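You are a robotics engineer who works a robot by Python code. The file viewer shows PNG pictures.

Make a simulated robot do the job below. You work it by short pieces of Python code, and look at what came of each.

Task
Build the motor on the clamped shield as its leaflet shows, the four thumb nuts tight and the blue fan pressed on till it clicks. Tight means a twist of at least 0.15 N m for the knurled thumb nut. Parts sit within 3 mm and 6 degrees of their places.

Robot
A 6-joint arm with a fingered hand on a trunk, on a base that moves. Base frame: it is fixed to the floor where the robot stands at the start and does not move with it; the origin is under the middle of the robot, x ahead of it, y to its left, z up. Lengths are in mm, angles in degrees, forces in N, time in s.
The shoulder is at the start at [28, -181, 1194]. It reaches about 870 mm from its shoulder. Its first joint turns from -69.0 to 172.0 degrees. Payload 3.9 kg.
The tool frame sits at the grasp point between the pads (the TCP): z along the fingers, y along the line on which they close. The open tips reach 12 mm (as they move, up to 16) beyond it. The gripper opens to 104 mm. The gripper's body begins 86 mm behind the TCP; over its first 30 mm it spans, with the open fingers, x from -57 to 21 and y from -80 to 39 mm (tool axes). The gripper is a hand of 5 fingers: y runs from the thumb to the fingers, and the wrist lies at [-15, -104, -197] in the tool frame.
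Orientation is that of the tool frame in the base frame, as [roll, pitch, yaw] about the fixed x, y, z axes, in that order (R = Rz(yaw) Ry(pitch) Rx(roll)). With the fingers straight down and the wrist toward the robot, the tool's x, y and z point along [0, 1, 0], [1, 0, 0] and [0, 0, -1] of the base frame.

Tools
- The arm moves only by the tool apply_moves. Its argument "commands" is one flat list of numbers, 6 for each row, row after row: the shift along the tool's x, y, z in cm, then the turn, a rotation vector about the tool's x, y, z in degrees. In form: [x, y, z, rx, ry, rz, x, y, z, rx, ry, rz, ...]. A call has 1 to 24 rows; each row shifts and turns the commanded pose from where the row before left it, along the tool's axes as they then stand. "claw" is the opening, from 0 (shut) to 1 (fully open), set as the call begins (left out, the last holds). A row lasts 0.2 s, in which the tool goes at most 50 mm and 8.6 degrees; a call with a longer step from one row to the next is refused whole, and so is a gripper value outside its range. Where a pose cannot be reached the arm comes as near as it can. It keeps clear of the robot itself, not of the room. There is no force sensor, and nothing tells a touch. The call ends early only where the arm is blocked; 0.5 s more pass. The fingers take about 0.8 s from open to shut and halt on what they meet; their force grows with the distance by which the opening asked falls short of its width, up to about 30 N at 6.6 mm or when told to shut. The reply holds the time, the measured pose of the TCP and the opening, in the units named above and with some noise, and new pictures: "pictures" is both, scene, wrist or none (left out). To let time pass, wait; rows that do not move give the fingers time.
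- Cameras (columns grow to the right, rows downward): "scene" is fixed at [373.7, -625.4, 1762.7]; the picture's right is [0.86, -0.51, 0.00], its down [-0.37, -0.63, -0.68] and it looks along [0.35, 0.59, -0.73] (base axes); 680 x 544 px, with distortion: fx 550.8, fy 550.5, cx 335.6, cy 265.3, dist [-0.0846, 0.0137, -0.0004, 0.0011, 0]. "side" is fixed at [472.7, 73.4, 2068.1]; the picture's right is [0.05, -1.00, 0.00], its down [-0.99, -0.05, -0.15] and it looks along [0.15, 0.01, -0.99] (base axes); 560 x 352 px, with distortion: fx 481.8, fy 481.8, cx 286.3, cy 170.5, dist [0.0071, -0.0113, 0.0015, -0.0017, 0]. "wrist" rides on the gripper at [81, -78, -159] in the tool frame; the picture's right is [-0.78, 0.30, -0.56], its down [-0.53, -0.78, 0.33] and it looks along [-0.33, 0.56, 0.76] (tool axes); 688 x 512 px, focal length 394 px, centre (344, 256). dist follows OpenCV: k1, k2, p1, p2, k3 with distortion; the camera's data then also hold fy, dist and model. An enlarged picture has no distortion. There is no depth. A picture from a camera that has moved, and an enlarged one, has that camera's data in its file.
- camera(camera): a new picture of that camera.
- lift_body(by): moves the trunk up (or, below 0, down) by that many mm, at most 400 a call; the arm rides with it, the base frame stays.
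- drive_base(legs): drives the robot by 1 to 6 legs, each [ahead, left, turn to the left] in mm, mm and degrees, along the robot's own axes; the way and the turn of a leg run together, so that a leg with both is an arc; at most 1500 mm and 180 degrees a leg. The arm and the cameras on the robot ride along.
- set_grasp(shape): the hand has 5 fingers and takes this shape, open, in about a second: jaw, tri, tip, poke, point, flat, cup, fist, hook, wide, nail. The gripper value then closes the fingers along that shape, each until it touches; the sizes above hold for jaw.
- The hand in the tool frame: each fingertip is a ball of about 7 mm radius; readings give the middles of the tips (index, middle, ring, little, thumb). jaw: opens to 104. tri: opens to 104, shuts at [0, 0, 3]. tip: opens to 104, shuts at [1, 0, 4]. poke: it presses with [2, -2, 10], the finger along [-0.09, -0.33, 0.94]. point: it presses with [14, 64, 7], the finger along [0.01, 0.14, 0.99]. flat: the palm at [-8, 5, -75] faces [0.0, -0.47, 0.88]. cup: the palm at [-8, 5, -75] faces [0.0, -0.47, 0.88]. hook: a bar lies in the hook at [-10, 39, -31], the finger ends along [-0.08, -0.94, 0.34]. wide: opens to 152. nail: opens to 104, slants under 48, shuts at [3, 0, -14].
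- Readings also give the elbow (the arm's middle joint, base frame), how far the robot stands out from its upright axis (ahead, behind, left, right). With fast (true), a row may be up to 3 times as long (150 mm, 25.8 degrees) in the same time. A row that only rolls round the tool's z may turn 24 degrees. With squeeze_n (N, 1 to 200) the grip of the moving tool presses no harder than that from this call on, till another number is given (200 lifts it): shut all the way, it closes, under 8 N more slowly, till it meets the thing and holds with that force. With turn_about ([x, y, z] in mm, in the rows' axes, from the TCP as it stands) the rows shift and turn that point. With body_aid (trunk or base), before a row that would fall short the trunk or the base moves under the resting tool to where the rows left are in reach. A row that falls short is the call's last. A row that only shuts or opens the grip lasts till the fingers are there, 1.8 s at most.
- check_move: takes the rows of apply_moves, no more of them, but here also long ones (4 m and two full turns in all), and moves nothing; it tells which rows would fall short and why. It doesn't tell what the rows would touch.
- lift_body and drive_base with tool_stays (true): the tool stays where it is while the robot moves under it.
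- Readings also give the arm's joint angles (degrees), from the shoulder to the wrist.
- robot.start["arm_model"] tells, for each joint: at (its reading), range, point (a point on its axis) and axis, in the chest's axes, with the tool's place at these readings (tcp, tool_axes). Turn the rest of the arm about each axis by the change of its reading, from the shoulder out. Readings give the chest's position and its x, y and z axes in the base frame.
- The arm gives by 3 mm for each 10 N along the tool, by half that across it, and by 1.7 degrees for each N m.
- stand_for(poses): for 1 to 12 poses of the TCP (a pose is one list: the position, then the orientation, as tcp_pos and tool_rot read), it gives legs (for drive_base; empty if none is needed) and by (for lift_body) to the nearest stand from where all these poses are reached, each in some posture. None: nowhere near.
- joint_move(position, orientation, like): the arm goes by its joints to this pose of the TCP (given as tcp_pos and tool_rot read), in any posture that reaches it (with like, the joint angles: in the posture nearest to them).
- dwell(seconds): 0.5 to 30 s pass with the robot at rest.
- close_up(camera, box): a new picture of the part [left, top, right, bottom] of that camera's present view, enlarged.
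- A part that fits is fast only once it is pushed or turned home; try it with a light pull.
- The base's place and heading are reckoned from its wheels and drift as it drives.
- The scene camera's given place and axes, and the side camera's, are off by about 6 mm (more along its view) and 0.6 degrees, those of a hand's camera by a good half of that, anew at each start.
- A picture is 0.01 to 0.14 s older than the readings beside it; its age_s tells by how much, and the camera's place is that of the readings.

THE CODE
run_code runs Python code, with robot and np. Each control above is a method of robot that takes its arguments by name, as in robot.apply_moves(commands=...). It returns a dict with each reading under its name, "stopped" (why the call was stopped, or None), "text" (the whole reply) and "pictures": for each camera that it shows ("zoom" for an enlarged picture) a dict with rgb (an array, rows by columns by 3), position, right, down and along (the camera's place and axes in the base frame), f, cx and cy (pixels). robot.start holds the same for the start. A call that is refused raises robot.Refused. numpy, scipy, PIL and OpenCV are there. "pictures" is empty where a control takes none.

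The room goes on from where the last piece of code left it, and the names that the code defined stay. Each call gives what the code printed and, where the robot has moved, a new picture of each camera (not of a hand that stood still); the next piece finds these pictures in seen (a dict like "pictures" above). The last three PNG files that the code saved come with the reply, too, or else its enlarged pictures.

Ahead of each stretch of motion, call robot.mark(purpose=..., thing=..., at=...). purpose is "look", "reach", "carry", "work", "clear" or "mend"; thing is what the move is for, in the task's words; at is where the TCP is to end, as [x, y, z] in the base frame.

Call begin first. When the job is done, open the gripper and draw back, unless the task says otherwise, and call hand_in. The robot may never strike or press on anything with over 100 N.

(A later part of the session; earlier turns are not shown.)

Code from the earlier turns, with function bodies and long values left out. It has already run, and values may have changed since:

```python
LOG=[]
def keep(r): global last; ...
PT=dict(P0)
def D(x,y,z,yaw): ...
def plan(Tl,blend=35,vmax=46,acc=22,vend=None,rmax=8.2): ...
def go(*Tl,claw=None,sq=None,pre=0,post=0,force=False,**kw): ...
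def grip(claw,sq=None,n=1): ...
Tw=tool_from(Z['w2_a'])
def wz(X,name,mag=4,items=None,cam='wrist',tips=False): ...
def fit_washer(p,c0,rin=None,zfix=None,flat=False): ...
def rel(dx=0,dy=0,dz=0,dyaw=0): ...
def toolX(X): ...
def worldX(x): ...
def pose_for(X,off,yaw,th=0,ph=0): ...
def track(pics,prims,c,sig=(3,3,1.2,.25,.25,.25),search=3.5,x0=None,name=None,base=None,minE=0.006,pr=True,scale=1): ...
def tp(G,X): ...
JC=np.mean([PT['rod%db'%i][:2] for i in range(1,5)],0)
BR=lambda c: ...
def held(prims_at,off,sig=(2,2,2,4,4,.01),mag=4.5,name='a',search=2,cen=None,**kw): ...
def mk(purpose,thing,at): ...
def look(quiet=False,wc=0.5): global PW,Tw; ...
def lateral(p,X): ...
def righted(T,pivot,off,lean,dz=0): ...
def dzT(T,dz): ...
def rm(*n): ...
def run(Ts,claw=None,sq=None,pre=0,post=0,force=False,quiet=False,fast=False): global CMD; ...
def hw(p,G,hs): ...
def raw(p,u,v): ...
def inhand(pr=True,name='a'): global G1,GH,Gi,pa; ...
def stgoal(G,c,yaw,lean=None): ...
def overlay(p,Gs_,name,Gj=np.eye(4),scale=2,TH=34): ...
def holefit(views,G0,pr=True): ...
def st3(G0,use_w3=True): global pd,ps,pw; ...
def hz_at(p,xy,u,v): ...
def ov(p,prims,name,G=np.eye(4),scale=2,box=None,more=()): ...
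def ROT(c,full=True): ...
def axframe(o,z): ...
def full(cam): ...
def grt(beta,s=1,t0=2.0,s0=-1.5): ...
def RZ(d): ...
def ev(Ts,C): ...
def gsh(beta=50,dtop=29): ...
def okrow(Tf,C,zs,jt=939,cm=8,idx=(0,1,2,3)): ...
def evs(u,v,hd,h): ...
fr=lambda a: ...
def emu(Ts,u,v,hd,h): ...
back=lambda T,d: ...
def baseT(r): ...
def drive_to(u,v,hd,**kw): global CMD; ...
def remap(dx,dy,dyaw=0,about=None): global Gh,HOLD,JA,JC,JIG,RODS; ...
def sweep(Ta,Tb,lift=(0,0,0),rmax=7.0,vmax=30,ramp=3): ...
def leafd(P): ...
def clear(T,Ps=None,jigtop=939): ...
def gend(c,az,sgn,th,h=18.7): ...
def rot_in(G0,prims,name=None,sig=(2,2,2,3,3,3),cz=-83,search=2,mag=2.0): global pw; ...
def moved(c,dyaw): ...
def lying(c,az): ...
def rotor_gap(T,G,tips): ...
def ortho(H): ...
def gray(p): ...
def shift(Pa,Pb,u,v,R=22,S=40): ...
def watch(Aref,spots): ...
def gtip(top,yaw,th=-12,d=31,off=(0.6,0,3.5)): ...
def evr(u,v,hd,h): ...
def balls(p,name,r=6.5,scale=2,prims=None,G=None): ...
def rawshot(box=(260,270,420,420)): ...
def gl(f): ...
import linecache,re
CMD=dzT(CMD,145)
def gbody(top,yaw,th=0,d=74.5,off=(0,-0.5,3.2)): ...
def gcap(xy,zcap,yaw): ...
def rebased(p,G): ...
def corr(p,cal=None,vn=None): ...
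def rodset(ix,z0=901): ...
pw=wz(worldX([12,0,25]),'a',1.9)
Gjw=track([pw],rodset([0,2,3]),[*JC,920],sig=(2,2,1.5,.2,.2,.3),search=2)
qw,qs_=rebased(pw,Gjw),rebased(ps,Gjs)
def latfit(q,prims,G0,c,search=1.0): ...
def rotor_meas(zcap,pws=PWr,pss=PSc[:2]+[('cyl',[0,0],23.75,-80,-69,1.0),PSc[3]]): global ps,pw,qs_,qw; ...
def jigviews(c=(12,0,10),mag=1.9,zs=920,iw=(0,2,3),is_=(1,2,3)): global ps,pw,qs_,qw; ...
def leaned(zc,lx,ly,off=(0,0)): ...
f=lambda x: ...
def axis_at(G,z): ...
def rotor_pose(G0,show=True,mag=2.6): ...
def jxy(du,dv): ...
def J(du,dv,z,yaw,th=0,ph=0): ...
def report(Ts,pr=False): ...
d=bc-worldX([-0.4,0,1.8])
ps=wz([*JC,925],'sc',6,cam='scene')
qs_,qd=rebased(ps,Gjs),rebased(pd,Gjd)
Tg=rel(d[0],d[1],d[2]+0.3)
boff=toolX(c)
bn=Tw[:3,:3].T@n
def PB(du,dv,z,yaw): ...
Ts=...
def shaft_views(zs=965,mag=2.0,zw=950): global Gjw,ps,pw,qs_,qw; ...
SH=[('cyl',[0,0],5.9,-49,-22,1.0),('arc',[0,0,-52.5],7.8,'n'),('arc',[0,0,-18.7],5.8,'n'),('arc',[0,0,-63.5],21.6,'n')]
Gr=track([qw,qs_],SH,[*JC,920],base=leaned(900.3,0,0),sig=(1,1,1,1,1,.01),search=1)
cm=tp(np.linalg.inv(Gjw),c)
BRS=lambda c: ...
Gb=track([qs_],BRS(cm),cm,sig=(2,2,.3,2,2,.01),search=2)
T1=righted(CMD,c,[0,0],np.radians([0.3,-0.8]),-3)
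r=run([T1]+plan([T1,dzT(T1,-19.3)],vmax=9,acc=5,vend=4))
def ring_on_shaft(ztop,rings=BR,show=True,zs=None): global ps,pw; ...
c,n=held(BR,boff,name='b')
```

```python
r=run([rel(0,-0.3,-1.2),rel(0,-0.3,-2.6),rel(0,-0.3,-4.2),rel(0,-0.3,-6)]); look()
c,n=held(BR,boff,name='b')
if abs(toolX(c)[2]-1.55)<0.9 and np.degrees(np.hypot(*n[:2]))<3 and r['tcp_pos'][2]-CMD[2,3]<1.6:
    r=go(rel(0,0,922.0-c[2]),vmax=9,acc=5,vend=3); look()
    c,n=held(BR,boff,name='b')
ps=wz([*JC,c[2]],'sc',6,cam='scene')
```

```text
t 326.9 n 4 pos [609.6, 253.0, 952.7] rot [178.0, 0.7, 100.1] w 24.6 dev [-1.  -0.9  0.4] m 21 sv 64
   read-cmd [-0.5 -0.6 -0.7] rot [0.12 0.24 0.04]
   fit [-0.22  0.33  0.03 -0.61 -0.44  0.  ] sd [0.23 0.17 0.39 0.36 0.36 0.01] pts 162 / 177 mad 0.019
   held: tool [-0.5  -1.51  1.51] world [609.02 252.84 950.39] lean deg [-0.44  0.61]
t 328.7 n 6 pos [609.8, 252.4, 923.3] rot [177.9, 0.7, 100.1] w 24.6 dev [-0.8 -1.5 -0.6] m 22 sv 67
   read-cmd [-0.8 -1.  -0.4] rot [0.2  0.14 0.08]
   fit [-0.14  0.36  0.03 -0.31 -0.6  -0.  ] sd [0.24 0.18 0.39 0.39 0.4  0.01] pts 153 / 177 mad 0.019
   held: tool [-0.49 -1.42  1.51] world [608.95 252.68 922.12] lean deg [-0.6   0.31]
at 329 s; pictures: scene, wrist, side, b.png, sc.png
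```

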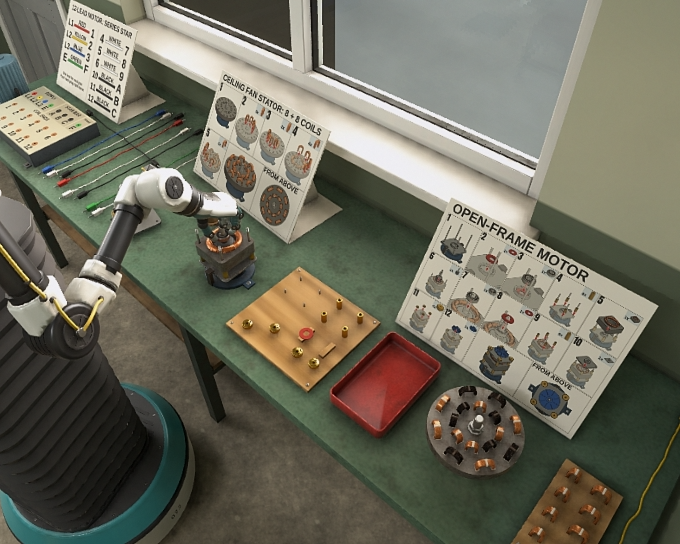

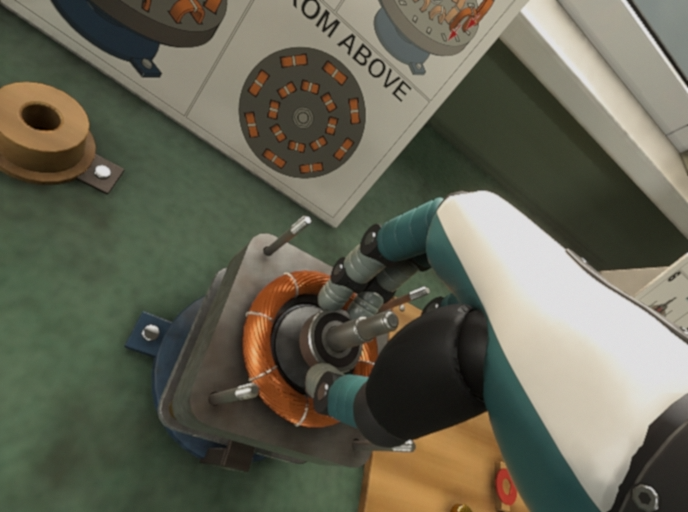

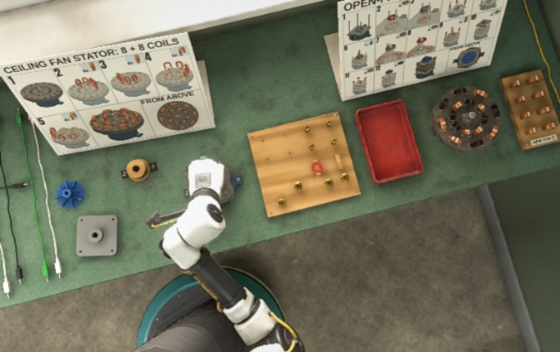

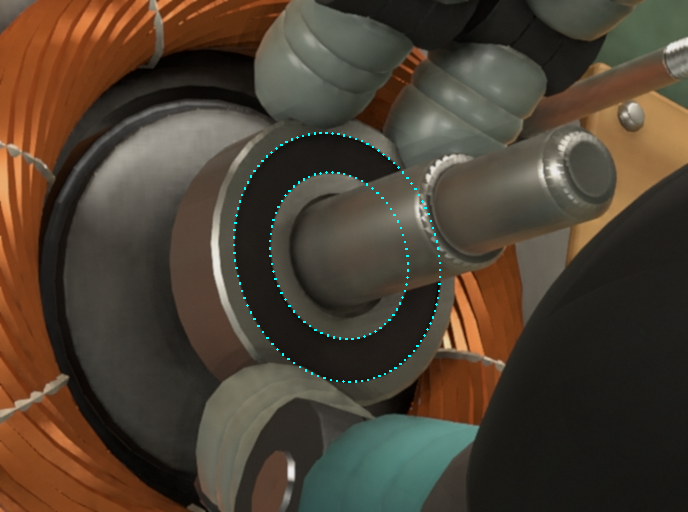

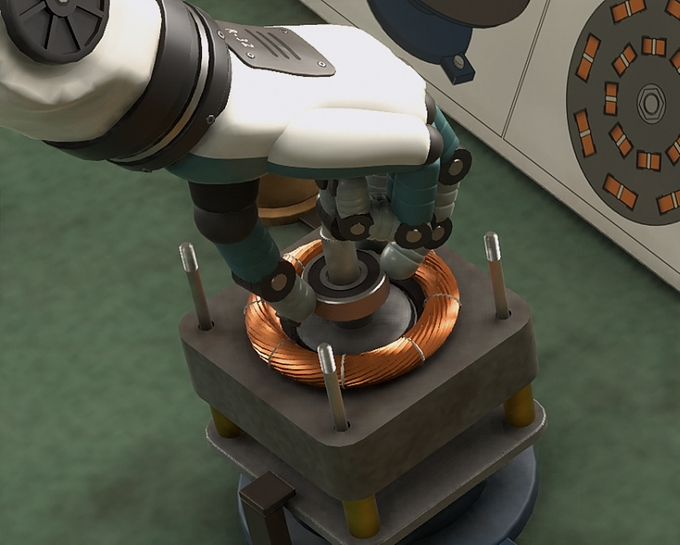

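```python
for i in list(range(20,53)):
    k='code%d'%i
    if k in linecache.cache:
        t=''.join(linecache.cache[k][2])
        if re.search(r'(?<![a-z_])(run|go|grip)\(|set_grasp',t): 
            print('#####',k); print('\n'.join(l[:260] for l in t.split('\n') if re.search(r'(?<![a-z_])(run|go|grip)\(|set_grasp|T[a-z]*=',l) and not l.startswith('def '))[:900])
for r_ in LOG[:32]: print(r_['time'],r_.get('shape'),r_['tcp_pos'],r_['tool_rot'],r_['gripper_width'],[r_['fingertips'][i] for i in (0,1,4)])
W=PT['wA']; ps=wz(W,'sc',6,cam='scene'); pd=wz(W,'sd',6,cam='side')
```

```text
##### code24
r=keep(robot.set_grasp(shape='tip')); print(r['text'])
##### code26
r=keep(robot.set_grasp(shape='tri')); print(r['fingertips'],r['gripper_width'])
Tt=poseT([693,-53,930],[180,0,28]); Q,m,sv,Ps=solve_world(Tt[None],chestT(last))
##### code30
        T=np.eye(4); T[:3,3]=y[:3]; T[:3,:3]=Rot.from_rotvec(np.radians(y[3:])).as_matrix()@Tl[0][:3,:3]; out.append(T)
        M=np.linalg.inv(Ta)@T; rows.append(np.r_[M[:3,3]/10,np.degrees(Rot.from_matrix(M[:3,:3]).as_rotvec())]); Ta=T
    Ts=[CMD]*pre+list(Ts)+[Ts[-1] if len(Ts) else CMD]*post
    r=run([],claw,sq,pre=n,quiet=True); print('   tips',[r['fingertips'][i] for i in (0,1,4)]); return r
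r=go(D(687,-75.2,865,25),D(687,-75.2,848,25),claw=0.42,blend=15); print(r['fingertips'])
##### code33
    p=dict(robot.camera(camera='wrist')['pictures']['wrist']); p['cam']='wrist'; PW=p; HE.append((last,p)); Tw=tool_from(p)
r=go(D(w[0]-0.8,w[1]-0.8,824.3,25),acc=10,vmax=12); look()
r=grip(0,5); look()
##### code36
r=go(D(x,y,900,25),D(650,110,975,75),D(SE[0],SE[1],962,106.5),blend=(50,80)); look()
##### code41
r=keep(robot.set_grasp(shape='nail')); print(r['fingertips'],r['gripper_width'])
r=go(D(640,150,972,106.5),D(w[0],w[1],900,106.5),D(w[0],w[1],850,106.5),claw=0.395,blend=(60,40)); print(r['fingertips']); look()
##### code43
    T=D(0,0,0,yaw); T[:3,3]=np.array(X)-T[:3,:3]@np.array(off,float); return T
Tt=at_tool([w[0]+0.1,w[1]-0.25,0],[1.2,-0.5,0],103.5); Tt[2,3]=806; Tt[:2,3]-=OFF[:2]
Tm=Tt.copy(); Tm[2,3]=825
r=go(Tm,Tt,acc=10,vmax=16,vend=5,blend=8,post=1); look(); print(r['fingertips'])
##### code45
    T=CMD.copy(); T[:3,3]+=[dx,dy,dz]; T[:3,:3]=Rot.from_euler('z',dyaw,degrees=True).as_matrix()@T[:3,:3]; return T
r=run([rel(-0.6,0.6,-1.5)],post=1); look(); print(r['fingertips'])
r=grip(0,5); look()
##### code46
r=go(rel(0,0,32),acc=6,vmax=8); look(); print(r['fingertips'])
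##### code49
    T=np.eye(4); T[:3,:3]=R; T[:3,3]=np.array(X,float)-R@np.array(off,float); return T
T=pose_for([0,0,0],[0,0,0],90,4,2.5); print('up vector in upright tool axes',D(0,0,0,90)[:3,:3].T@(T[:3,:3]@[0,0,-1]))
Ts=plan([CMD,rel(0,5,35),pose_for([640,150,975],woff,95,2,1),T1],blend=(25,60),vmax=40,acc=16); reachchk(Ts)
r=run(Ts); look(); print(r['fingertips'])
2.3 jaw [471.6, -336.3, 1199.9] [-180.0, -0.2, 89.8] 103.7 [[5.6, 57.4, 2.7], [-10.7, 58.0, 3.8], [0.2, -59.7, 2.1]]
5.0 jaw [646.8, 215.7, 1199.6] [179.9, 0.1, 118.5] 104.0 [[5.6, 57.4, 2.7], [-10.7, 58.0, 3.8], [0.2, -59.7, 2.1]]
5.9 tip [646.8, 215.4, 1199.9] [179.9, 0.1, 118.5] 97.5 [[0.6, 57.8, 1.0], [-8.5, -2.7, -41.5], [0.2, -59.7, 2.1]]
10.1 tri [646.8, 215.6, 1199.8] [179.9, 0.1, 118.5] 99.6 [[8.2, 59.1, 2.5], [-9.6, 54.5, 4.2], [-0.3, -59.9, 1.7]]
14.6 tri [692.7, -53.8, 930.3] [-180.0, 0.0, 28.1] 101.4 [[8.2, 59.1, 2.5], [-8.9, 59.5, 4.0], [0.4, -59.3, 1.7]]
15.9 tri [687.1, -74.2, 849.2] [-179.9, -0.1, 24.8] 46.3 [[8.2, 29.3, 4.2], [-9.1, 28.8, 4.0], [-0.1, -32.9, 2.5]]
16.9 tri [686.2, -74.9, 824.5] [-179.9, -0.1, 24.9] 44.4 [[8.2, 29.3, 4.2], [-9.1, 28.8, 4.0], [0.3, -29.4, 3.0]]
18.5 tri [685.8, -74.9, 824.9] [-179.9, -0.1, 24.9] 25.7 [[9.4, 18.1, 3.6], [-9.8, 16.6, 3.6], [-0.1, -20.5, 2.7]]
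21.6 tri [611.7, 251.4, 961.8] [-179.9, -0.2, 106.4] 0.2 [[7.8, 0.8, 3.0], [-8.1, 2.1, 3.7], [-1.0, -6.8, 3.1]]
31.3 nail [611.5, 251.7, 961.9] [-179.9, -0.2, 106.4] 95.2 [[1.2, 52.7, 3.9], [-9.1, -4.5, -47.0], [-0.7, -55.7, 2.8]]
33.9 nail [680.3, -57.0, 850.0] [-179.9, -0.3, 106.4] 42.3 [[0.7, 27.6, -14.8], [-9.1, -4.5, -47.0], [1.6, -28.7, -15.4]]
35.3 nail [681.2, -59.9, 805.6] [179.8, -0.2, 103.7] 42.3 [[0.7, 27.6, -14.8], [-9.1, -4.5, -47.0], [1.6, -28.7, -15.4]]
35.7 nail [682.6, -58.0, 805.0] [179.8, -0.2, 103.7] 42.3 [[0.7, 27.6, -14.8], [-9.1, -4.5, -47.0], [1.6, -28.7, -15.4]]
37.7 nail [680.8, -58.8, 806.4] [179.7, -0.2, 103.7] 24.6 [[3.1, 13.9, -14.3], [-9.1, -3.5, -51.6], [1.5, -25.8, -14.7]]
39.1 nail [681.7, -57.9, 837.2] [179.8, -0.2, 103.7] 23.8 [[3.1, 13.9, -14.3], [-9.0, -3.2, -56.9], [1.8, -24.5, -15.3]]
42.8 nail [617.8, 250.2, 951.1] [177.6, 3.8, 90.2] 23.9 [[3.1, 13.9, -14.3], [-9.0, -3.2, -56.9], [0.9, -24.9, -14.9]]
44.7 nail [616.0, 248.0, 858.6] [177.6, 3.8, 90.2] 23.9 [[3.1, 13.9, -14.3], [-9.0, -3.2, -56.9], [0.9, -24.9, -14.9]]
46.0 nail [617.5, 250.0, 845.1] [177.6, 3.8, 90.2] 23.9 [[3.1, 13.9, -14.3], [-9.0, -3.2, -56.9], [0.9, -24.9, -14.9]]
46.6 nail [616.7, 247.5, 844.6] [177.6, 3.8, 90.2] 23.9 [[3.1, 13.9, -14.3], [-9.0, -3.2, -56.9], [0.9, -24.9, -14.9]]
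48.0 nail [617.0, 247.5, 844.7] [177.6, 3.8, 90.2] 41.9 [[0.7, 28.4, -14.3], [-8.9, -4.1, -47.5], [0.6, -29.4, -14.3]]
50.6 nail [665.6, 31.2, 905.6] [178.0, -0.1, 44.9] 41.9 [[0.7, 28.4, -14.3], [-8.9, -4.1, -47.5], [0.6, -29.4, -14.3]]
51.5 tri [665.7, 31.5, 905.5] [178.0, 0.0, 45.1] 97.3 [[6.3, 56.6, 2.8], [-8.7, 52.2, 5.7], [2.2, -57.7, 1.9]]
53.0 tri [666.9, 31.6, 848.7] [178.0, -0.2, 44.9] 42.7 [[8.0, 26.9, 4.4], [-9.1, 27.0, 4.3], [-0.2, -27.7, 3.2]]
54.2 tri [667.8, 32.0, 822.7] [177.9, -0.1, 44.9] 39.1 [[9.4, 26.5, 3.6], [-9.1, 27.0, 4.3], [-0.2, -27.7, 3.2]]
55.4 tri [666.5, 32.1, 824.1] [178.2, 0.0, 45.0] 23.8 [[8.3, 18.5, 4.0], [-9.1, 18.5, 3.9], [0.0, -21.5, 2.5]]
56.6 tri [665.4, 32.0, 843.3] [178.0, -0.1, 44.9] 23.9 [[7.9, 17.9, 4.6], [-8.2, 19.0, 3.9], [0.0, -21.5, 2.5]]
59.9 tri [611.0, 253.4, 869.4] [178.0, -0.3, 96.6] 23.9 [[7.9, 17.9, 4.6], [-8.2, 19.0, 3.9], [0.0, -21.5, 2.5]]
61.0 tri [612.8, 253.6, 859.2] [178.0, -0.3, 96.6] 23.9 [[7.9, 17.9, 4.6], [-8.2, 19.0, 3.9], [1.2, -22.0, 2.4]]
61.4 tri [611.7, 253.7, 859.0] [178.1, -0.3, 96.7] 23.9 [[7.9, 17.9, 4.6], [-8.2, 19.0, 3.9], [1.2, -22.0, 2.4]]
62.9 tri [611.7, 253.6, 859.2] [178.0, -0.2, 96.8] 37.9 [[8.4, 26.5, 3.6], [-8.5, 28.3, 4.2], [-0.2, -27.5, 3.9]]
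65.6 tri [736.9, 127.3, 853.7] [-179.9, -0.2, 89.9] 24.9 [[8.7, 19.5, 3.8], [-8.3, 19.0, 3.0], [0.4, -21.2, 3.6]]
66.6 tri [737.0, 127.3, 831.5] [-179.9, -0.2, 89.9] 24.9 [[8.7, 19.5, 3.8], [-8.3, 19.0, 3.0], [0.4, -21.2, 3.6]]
at 329 s; pictures: sc.png, sd.png
```

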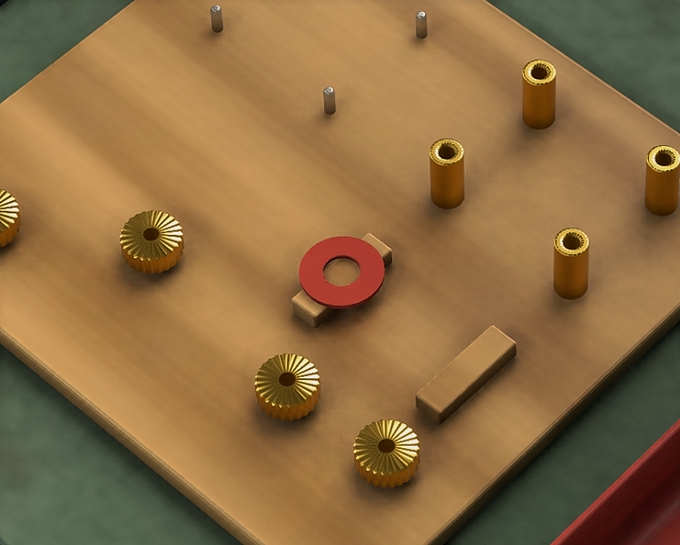

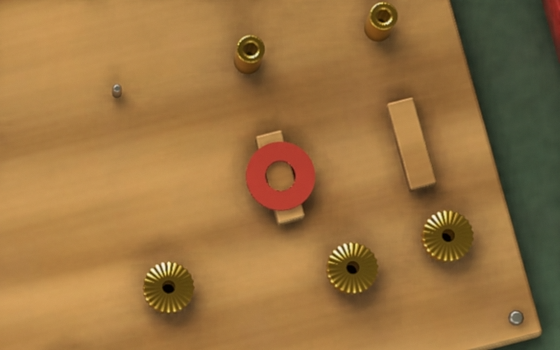

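```python
WM=lambda c:[('circ',c,15.0),('circ',c,6.75)]
Gw_=track([ps,pd],WM(W),W,sig=(2,2,.2,.2,.2,.01),search=3); print(tp(Gw_,W)-W)
T0_=rel(0,0,-1.0)
Tn=D(W[0],W[1],872,25)
Ts=plan([T0_,dzT(T0_,40),J(6,-40,968,96),J(22,-110,952,72),J(5,-205,915,42),Tn],blend=[10,20,40,40],vend=12,vmax=40); report(Ts,True)
report([D(W[0],W[1],z_,25) for z_ in (850,830,810)])
r=run([T0_])
mk('clear','bearing',J(6,-40,968,96)[:3,3])
r=run([],claw=0.385,pre=2); look(True); c,n=held(BR,boff,name='b')
```

```text
fit [-0.2  -0.36  0.13  0.06 -0.05 -0.  ] sd [0.08 0.09 0.14 0.19 0.2  0.01] pts 213 / 340 mad 0.124
[-0.2  -0.36  0.13]
rows 13 margin 21.0 sv 52.0 clear [ 83.   9. 170. 347. 200.] max joint step 11.0
    1 0 938 100
    3 -14 965 99
    8 -50 965 92
    14 -74 960 84
    18 -97 954 77
    18 -121 947 69
    16 -146 938 61
    11 -171 928 53
    5 -197 917 45
    -3 -226 902 37
    -12 -252 886 31
    -18 -268 876 27
    -20 -275 872 25
rows 3 margin 32.0 sv 72.0 clear [ 21.  66. 999. 476. 326.] max joint step 5.0
t 329.2 n 1 pos [609.9, 252.7, 922.9] rot [178.1, 0.8, 100.1] w 24.6 dev [-0.7 -1.2  0. ] m 26 sv 75
t 330.4 n 2 pos [609.8, 252.8, 923.0] rot [178.1, 0.8, 100.1] w 40.3 dev [-0.8 -1.1  0.1] m 26 sv 75
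   fit [ 0.08  0.23 -1.33  0.01  0.01 -0.  ] sd [0.24 0.18 0.4  0.38 0.41 0.01] pts 146 / 177 mad 0.02
   held: tool [-0.64 -1.28  2.87] world [609.18 252.75 920.13] lean deg [ 0.01 -0.01]
at 330 s; pictures: scene, wrist, side, b.png
```

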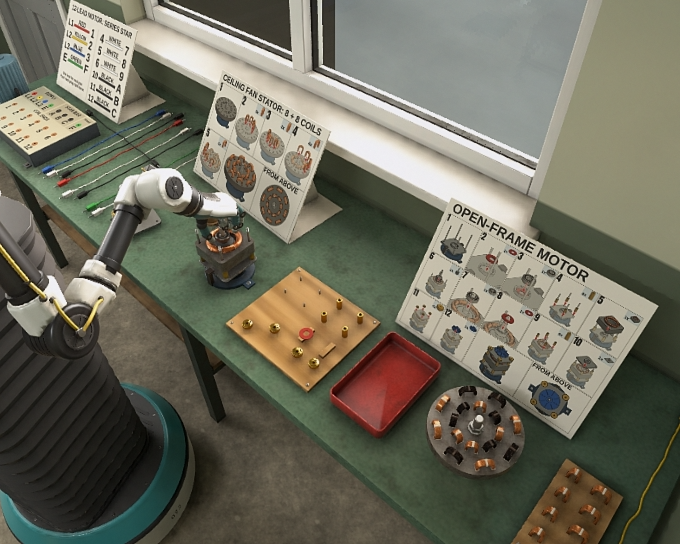

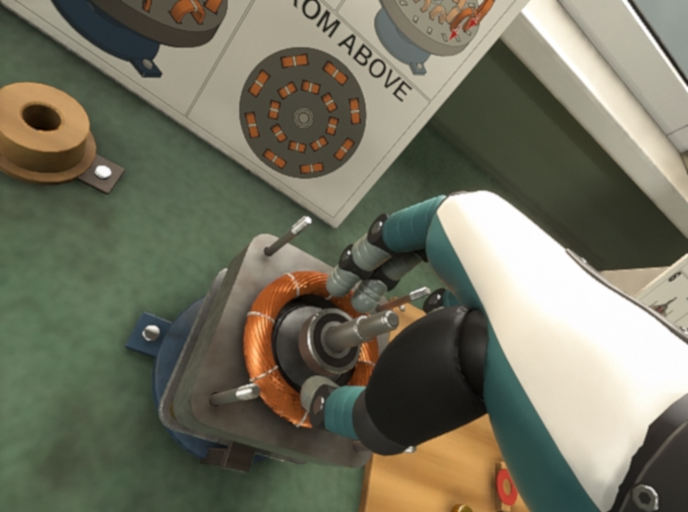

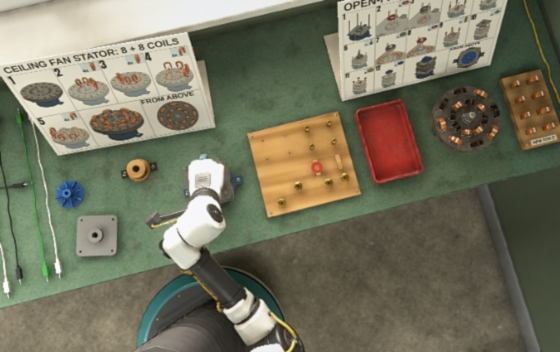

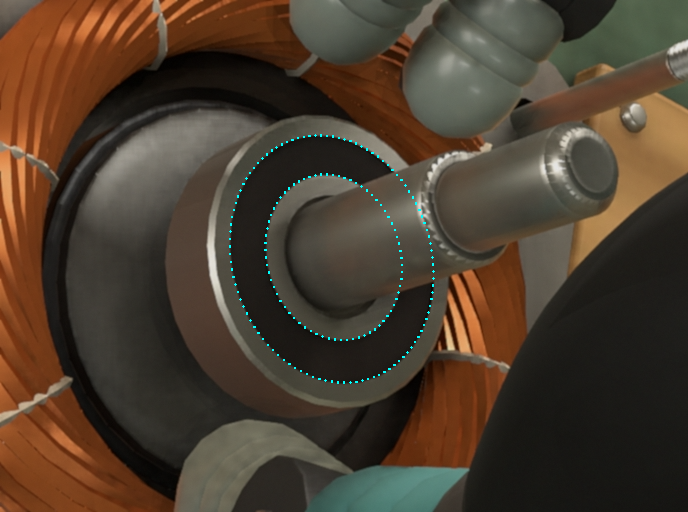

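```python
mk('reach','red washer',[W[0],W[1],810])
r=run(Ts)
r=keep(robot.set_grasp(shape='nail')); print(r['fingertips'],r['gripper_width'])
WOFF=np.array([1.8,-0.5,-10.5])
Tg=pose_for(W,WOFF,25)
r=go(dzT(Tg,20),claw=0.395,vmax=14,acc=8,vend=6); print(r['fingertips']); look()
p=wz(W,'a',4,tips=True); Gw_=track([p],WM(W),W,sig=(3,3,1,.2,.2,.01),search=3,name='a',scale=2); wc=tp(Gw_,W); d=wc-worldX(WOFF); print(wc-W,d)
ps=wz(W+[0,0,10],'sc',6,cam='scene')
```

```text
t 333.7 n 13 pos [666.4, -16.5, 873.3] rot [179.8, 0.1, 25.0] w 40.3 dev [-2.  -0.7  1.3] m 21 sv 52
[[-0.1, 58.0, 3.4], [-9.6, -4.3, -44.6], [-25.0, -7.1, -54.5], [-35.6, -7.6, -62.0], [0.4, -58.4, 1.5]] 98.2
t 336.0 n 5 pos [667.3, -17.1, 831.5] rot [179.8, 0.2, 25.0] w 41.4 dev [ 0.4 -0.1  1.5] m 29 sv 66
[[1.3, 28.5, -13.3], [-9.2, -3.9, -46.4], [-25.0, -7.1, -54.5], [-36.8, -8.6, -62.2], [1.3, -28.4, -14.8]]
   read-cmd [-0.9 -0.6  1.4] rot [-0.28  0.07 -0.03]
   fit [ 1.12  1.47  1.38 -0.05  0.01  0.  ] sd [0.09 0.2  0.33 0.18 0.18 0.01] pts 135 / 170 mad 0.04
[1.12 1.47 1.38] [  1.55   1.74 -19.33]
at 336 s; pictures: scene, wrist, side, a.png, sc.png
```

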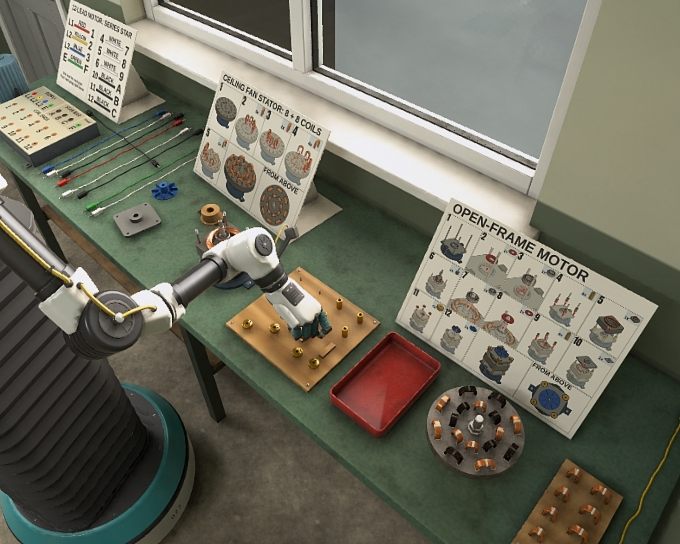

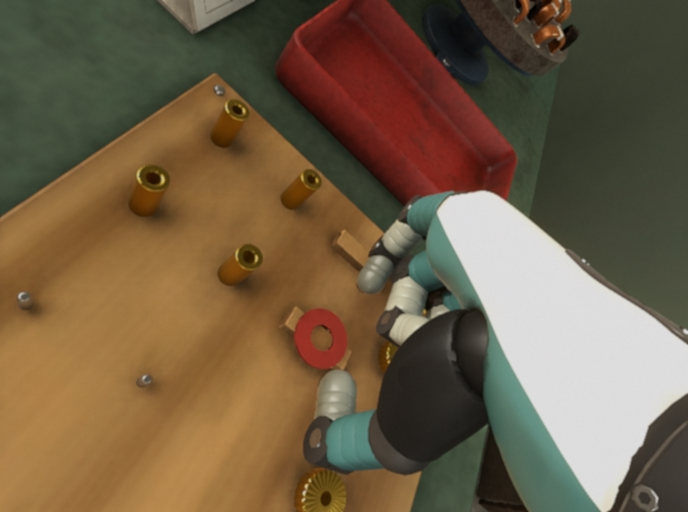

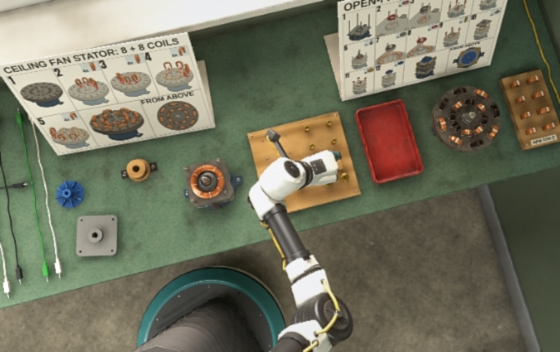

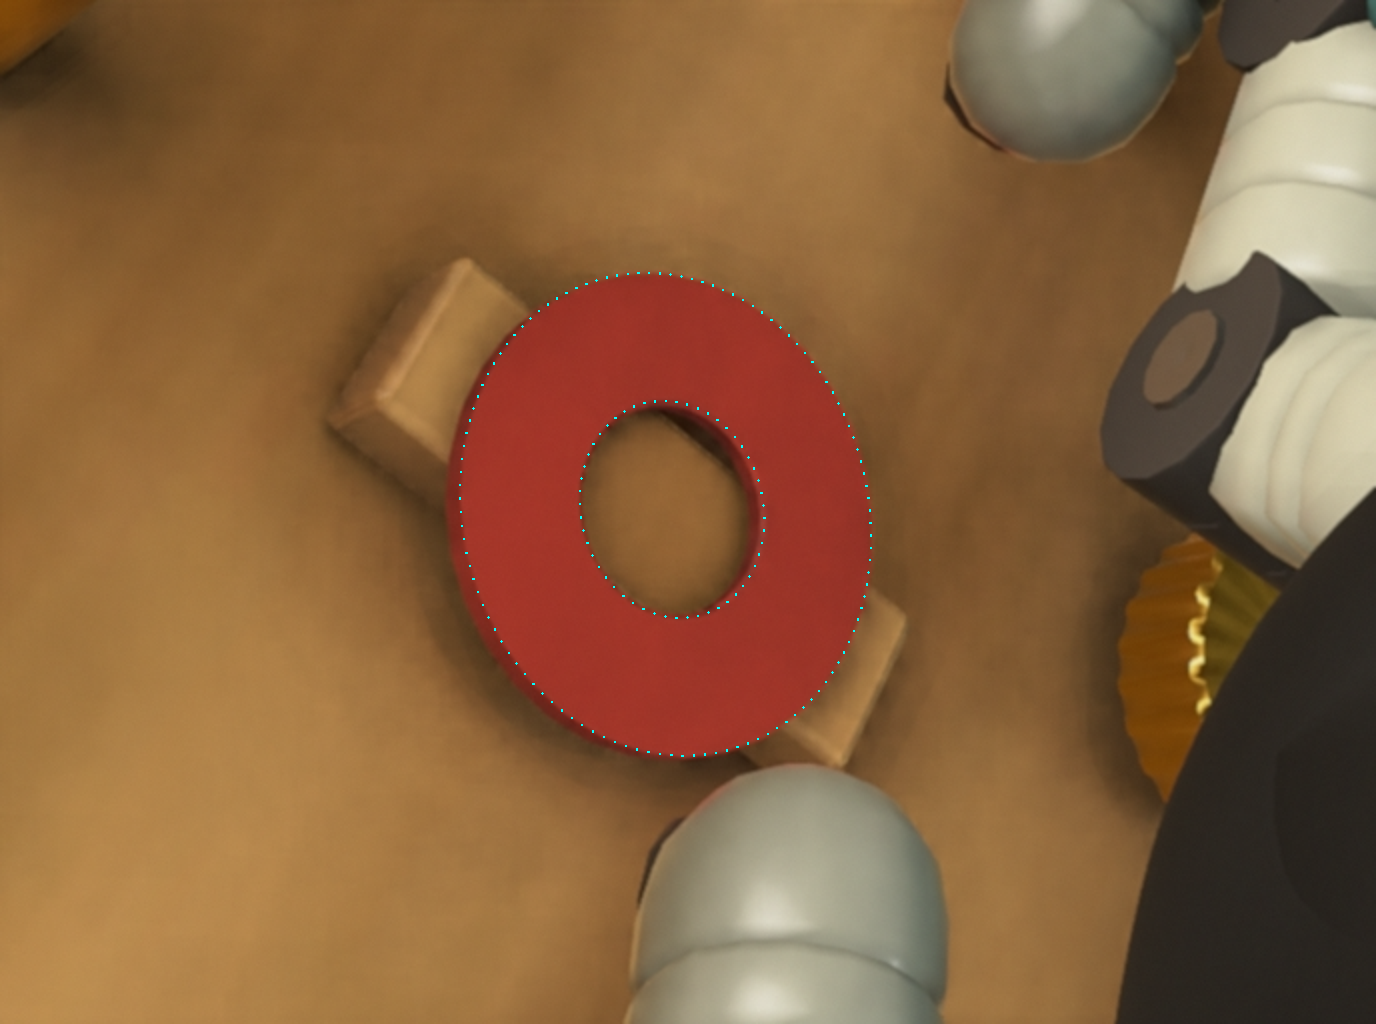

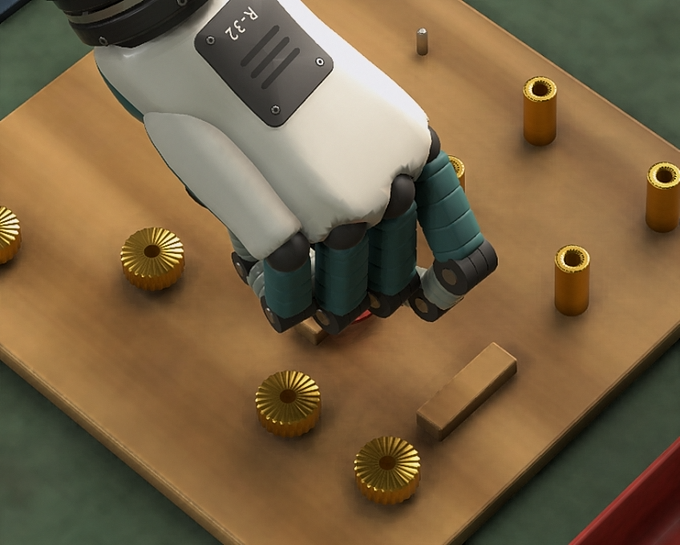

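```python
r=go(rel(1.4,1.3,-20.3),vmax=9,acc=6,vend=3,post=1); print(r['fingertips']); look()
p=wz(W,'a',4,tips=True); Gw_=track([p],WM(wc),wc,sig=(3,3,2,.2,.2,.01),search=3,name='a',scale=2); wc2=tp(Gw_,wc); print('in tool',toolX(wc2),'map',toolX(W))
c_,n_=fit_washer(p,wc2); print(toolX(c_))
ps=wz(W+[0,0,5],'sc',6,cam='scene')
```

```text
t 337.4 n 6 pos [667.8, -14.9, 810.7] rot [179.8, 0.1, 25.0] w 41.3 dev [-0.5  0.8  1. ] m 35 sv 79
[[1.3, 28.5, -13.3], [-9.2, -3.9, -46.4], [-25.0, -7.1, -54.5], [-37.0, -8.3, -60.8], [1.3, -28.4, -14.8]]
   read-cmd [-1.   0.6  1.7] rot [-0.25 -0.02 -0.  ]
   fit [-0.2   0.05 -0.06 -0.03  0.03 -0.  ] sd [0.09 0.2  0.3  0.18 0.17 0.01] pts 136 / 170 mad 0.031
in tool [  1.77  -0.4  -11.28] map [ 0.29  0.59 -9.95]
washer top centre [668.88 -15.26 820.53] tilt xy deg [0.09 0.3 ] rin 6.83 rms 0.072 inl 0.96
[ 1.    0.31 -9.98]
at 337 s; pictures: scene, wrist, side, a.png, sc.png
```

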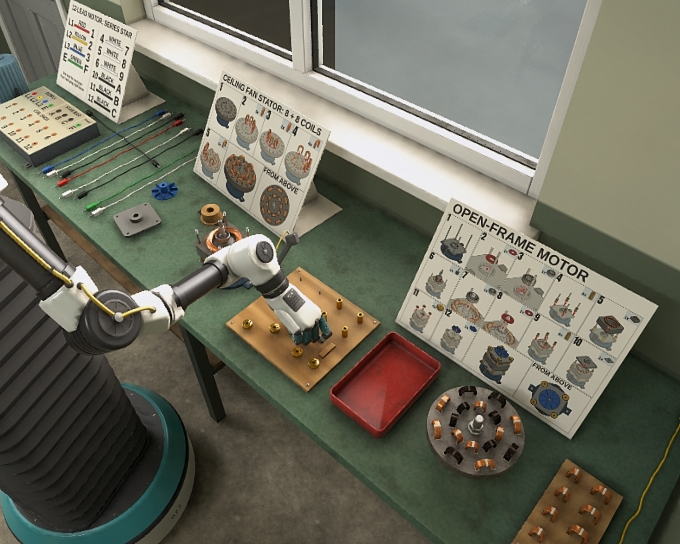

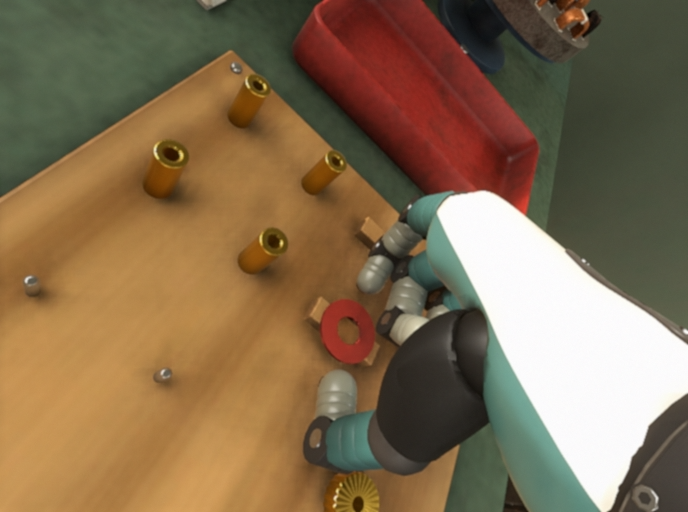

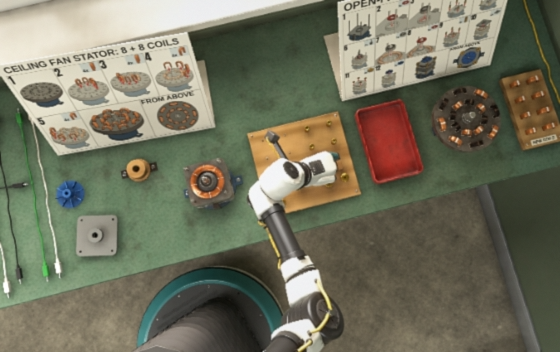

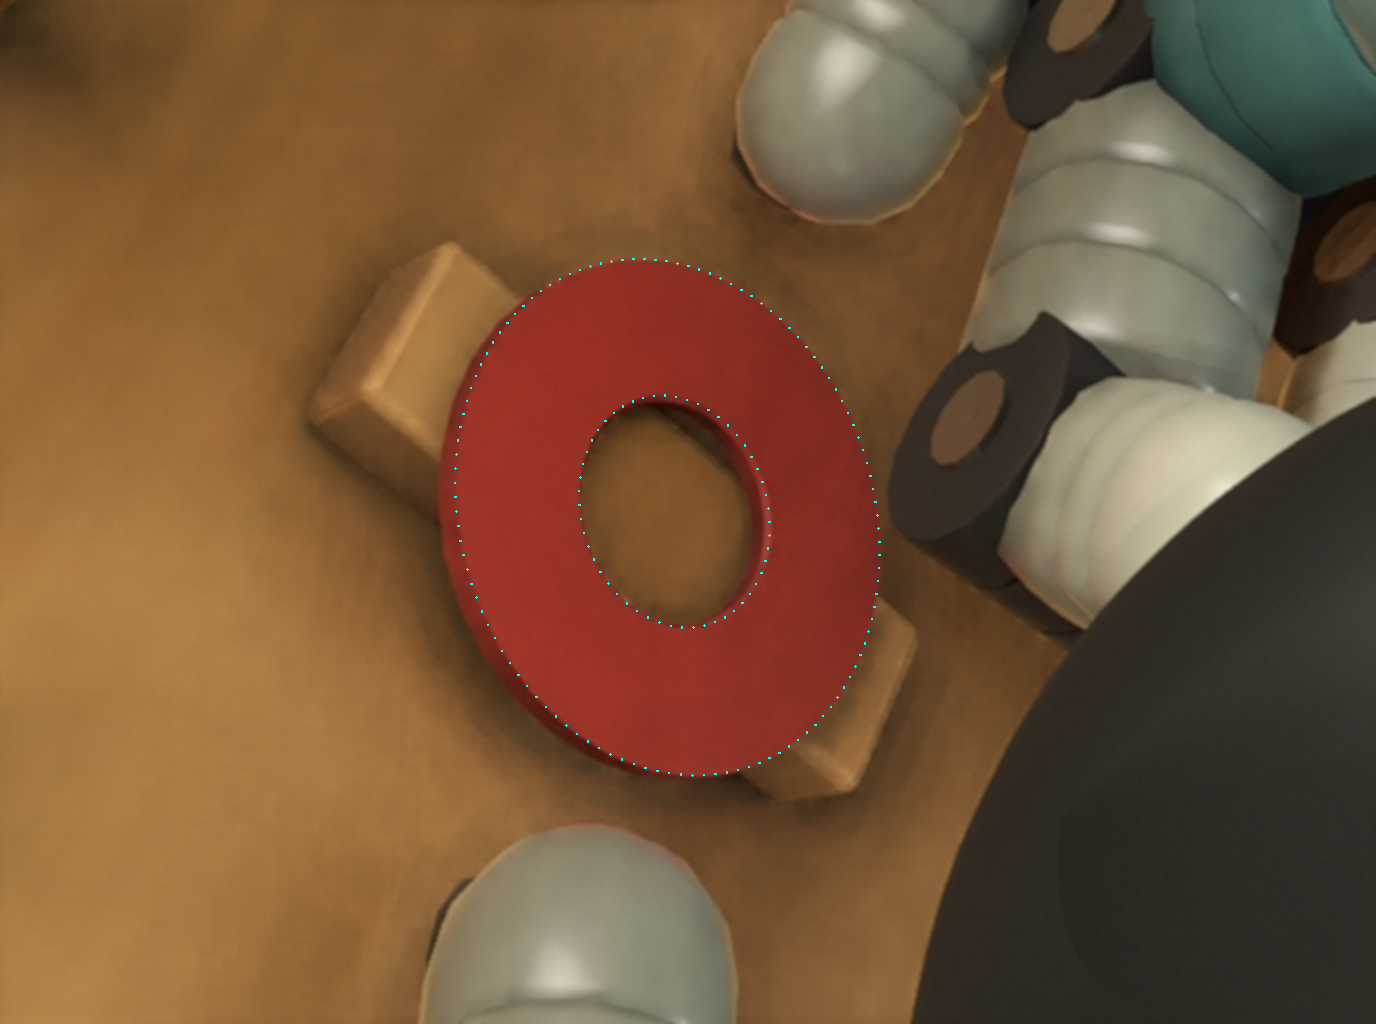

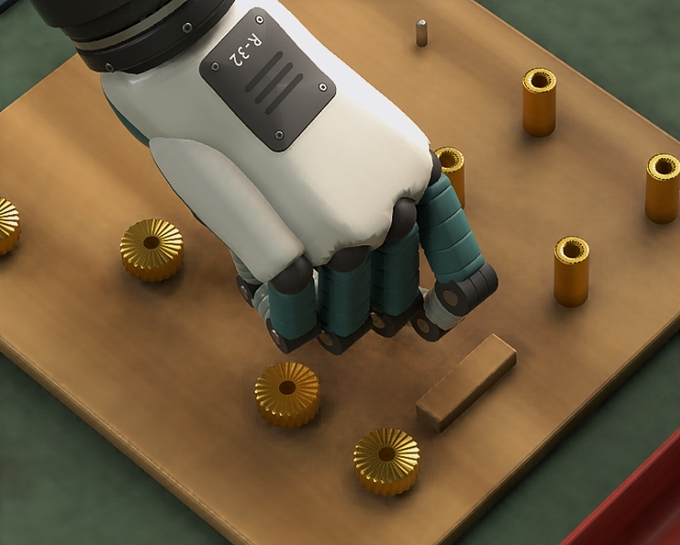

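```python
dx_=-1.0*CMD[:3,0]
r=run([rel(dx_[0],dx_[1],-0.8)])
r=grip(0,5); look()
p=wz(W,'a',4); c_,n_=fit_washer(p,W); print('gripped',toolX(c_),Tw[:3,:3].T@n_)
mk('carry','red washer',[JC[0],JC[1],930])
r=go(rel(0,0,24),acc=5,vmax=8); look(); print(r['fingertips'])
p=wz(worldX([2,0,-11]),'b',4); c_,n_=fit_washer(p,worldX([2,0,-11])); print('lifted',toolX(c_),Tw[:3,:3].T@n_)
```

```text
t 337.7 n 1 pos [667.4, -15.3, 810.2] rot [179.8, 0.1, 25.0] w 41.3 dev [-0.   0.8  1.3] m 38 sv 84
t 339.5 n 1 pos [666.1, -16.9, 811.7] rot [179.8, 0.1, 25.0] w 23.2 dev [-1.3 -0.8  2.8] m 38 sv 84
   tips [[2.8, 18.3, -13.3], [-9.6, -4.0, -53.4], [2.6, -22.0, -13.7]]
   read-cmd [-1.2  0.2  2.4] rot [-0.24 -0.03 -0.02]
washer top centre [668.28 -12.91 820.36] tilt xy deg [0.27 0.34] rin 6.79 rms 0.081 inl 0.82
gripped [  2.61  -2.19 -10.29] [ 0.01  0.   -1.  ]
t 340.8 n 5 pos [666.0, -15.6, 834.2] rot [179.8, 0.1, 25.0] w 23.1 dev [-1.4  0.5  1.3] m 34 sv 78
   read-cmd [-1.4  0.5  1.7] rot [-0.22 -0.05 -0.  ]
[[1.7, 18.6, -12.8], [-8.4, -3.1, -56.7], [-25.4, -5.8, -64.1], [-35.9, -6.5, -69.3], [2.9, -22.1, -13.4]]
washer top centre [668.05 -13.19 843.44] tilt xy deg [3.22 1.08] rin 6.89 rms 0.062 inl 0.82
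lifted [ 2.32 -1.85 -9.71] [ 0.06  0.01 -1.  ]
at 341 s; pictures: scene, wrist, side, a.png, b.png
```

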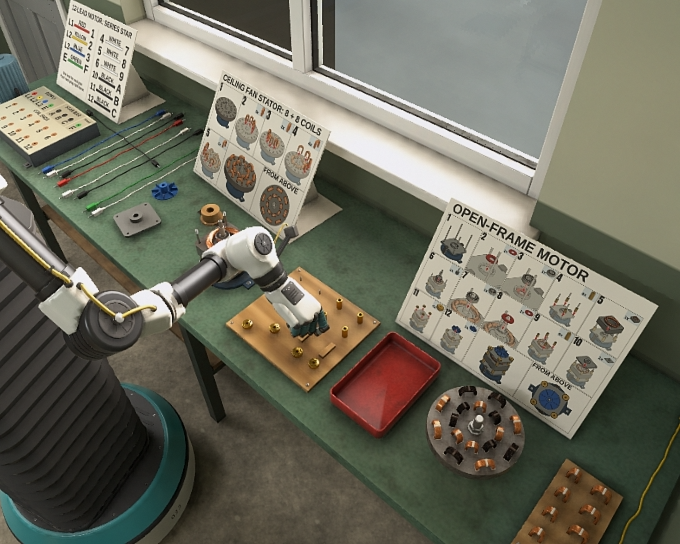

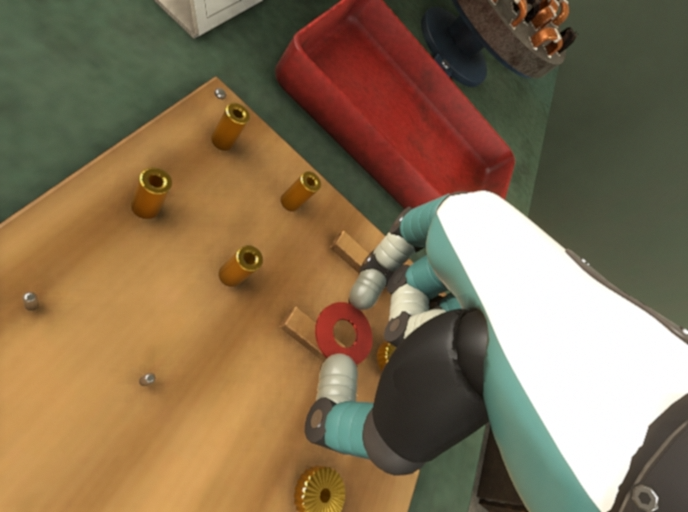

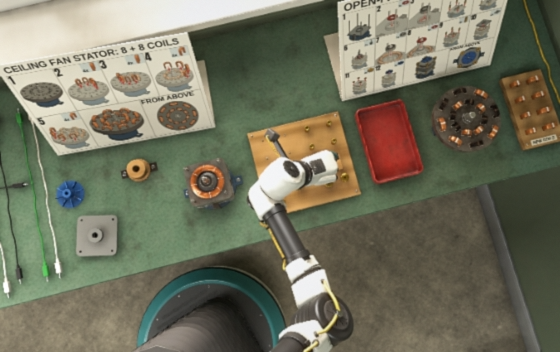

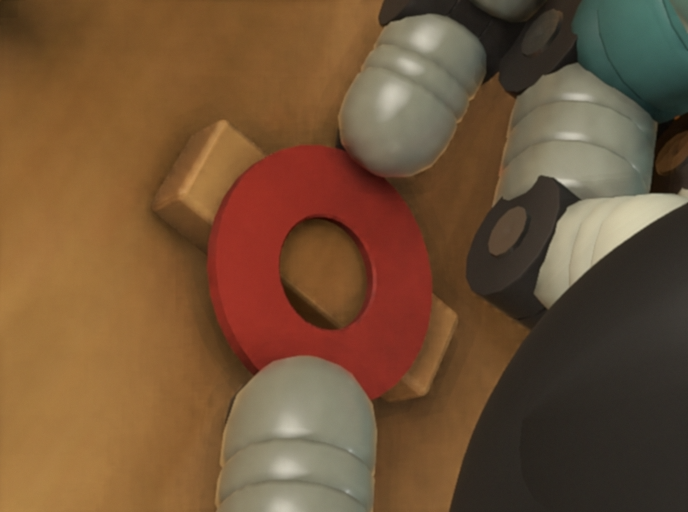

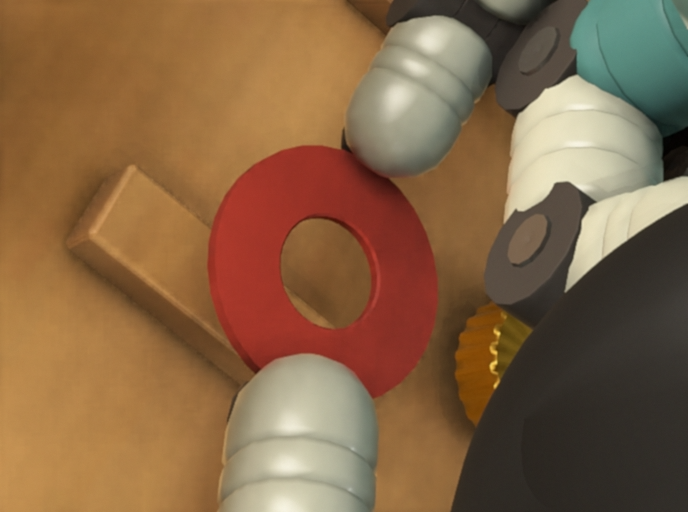

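```python
woff=toolX(c_)
def PWs(du,dv,z,yaw,th=-4.5): return pose_for([*jxy(du,dv),z],woff,yaw,th,0)
Ts=plan([CMD,PWs(-8,-240,900,34,-1),PWs(15,-130,965,62,-3),PWs(6,-40,980,84),PWs(0,0,977,90),PWs(0,0,969,90)],blend=[35,45,25,6],vmax=36,acc=12,vend=5); report(Ts,True)
r=run(Ts); print(r['fingertips']); look()
p=wz(worldX(woff),'b',4); c_,n_=fit_washer(p,worldX(woff)); print('held',toolX(c_),Tw[:3,:3].T@n_)
WM=lambda c:[('circ',c,15.0),('circ',c,6.8)]
def washer_off(c_):
    global pw,ps
    pw=wz([*JC,c_[2]-8],'a',4.2); ps=wz([*JC,c_[2]-5],'sc',6,cam='scene'); A=[];b_=[]; zt=c_[2]
    for p,nm in ((pw,'a'),(ps,'sc')):
        Gb=track([p],WM(c_),c_,sig=(2,2,.01,3,3,.01),search=2.5,pr=False); cc=tp(Gb,c_)
        S_=[('cyl',JC,5.9,922,min(zt-18,942),1.0)]+([('cyl',JC,4.35,max(zt+1,946),960.5,1.0)] if zt<957 else [])
        c0=np.array([*JC,zt]); Gs_=track([p],S_,c0,sig=(2,2,.01,.6,.6,.01),search=2,pr=False); l=lateral(p,c0); A.append(l[:2]); b_.append((cc-tp(Gs_,c0))@l)
        ov(p,S_,nm,Gs_,scale=2 if nm=='a' else 5,box=None if nm=='a' else (240,160,440,360),more=[(WM(c_),Gb,'yellow')])
    off=np.linalg.solve(A,b_); print('washer off the shaft',off,np.round(b_,2)); return off
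off=washer_off(c_)
```

```text
rows 15 margin -99.0 sv 49.0 clear [ 50.  32. 177. 361. 223.] max joint step 68.0
    -20 -271 839 26
    -16 -262 855 29
    -11 -246 879 33
    -5 -223 901 39
    1 -196 918 46
    7 -168 934 53
    11 -139 948 60
    12 -109 958 68
    11 -81 964 75
    8 -57 968 80
    6 -36 969 85
    4 -19 968 88
    2 -7 967 89
    1 -2 962 90
    1 -2 959 90
t 344.1 n 15 pos [610.2, 251.9, 959.9] rot [-179.6, -4.2, 89.8] w 23.2 dev [-1.1  0.3  0.8] m 21 sv 49
[[2.3, 19.2, -13.2], [-8.4, -3.1, -56.7], [-24.6, -5.7, -64.1], [-35.9, -6.5, -69.3], [0.2, -21.0, -15.3]]
   read-cmd [-1.9  0.4  0.8] rot [-0.27  0.39 -0.16]
washer top centre [608.66 253.55 969.69] tilt xy deg [3.04 2.55] rin 6.85 rms 0.087 inl 0.74
held [ 2.53 -1.81 -9.99] [ 0.12  0.05 -0.99]
washer off the shaft [-0.32  0.52] [-0.16 -0.45]
at 344 s; pictures: scene, wrist, side, b.png, a.png, sc.png
```

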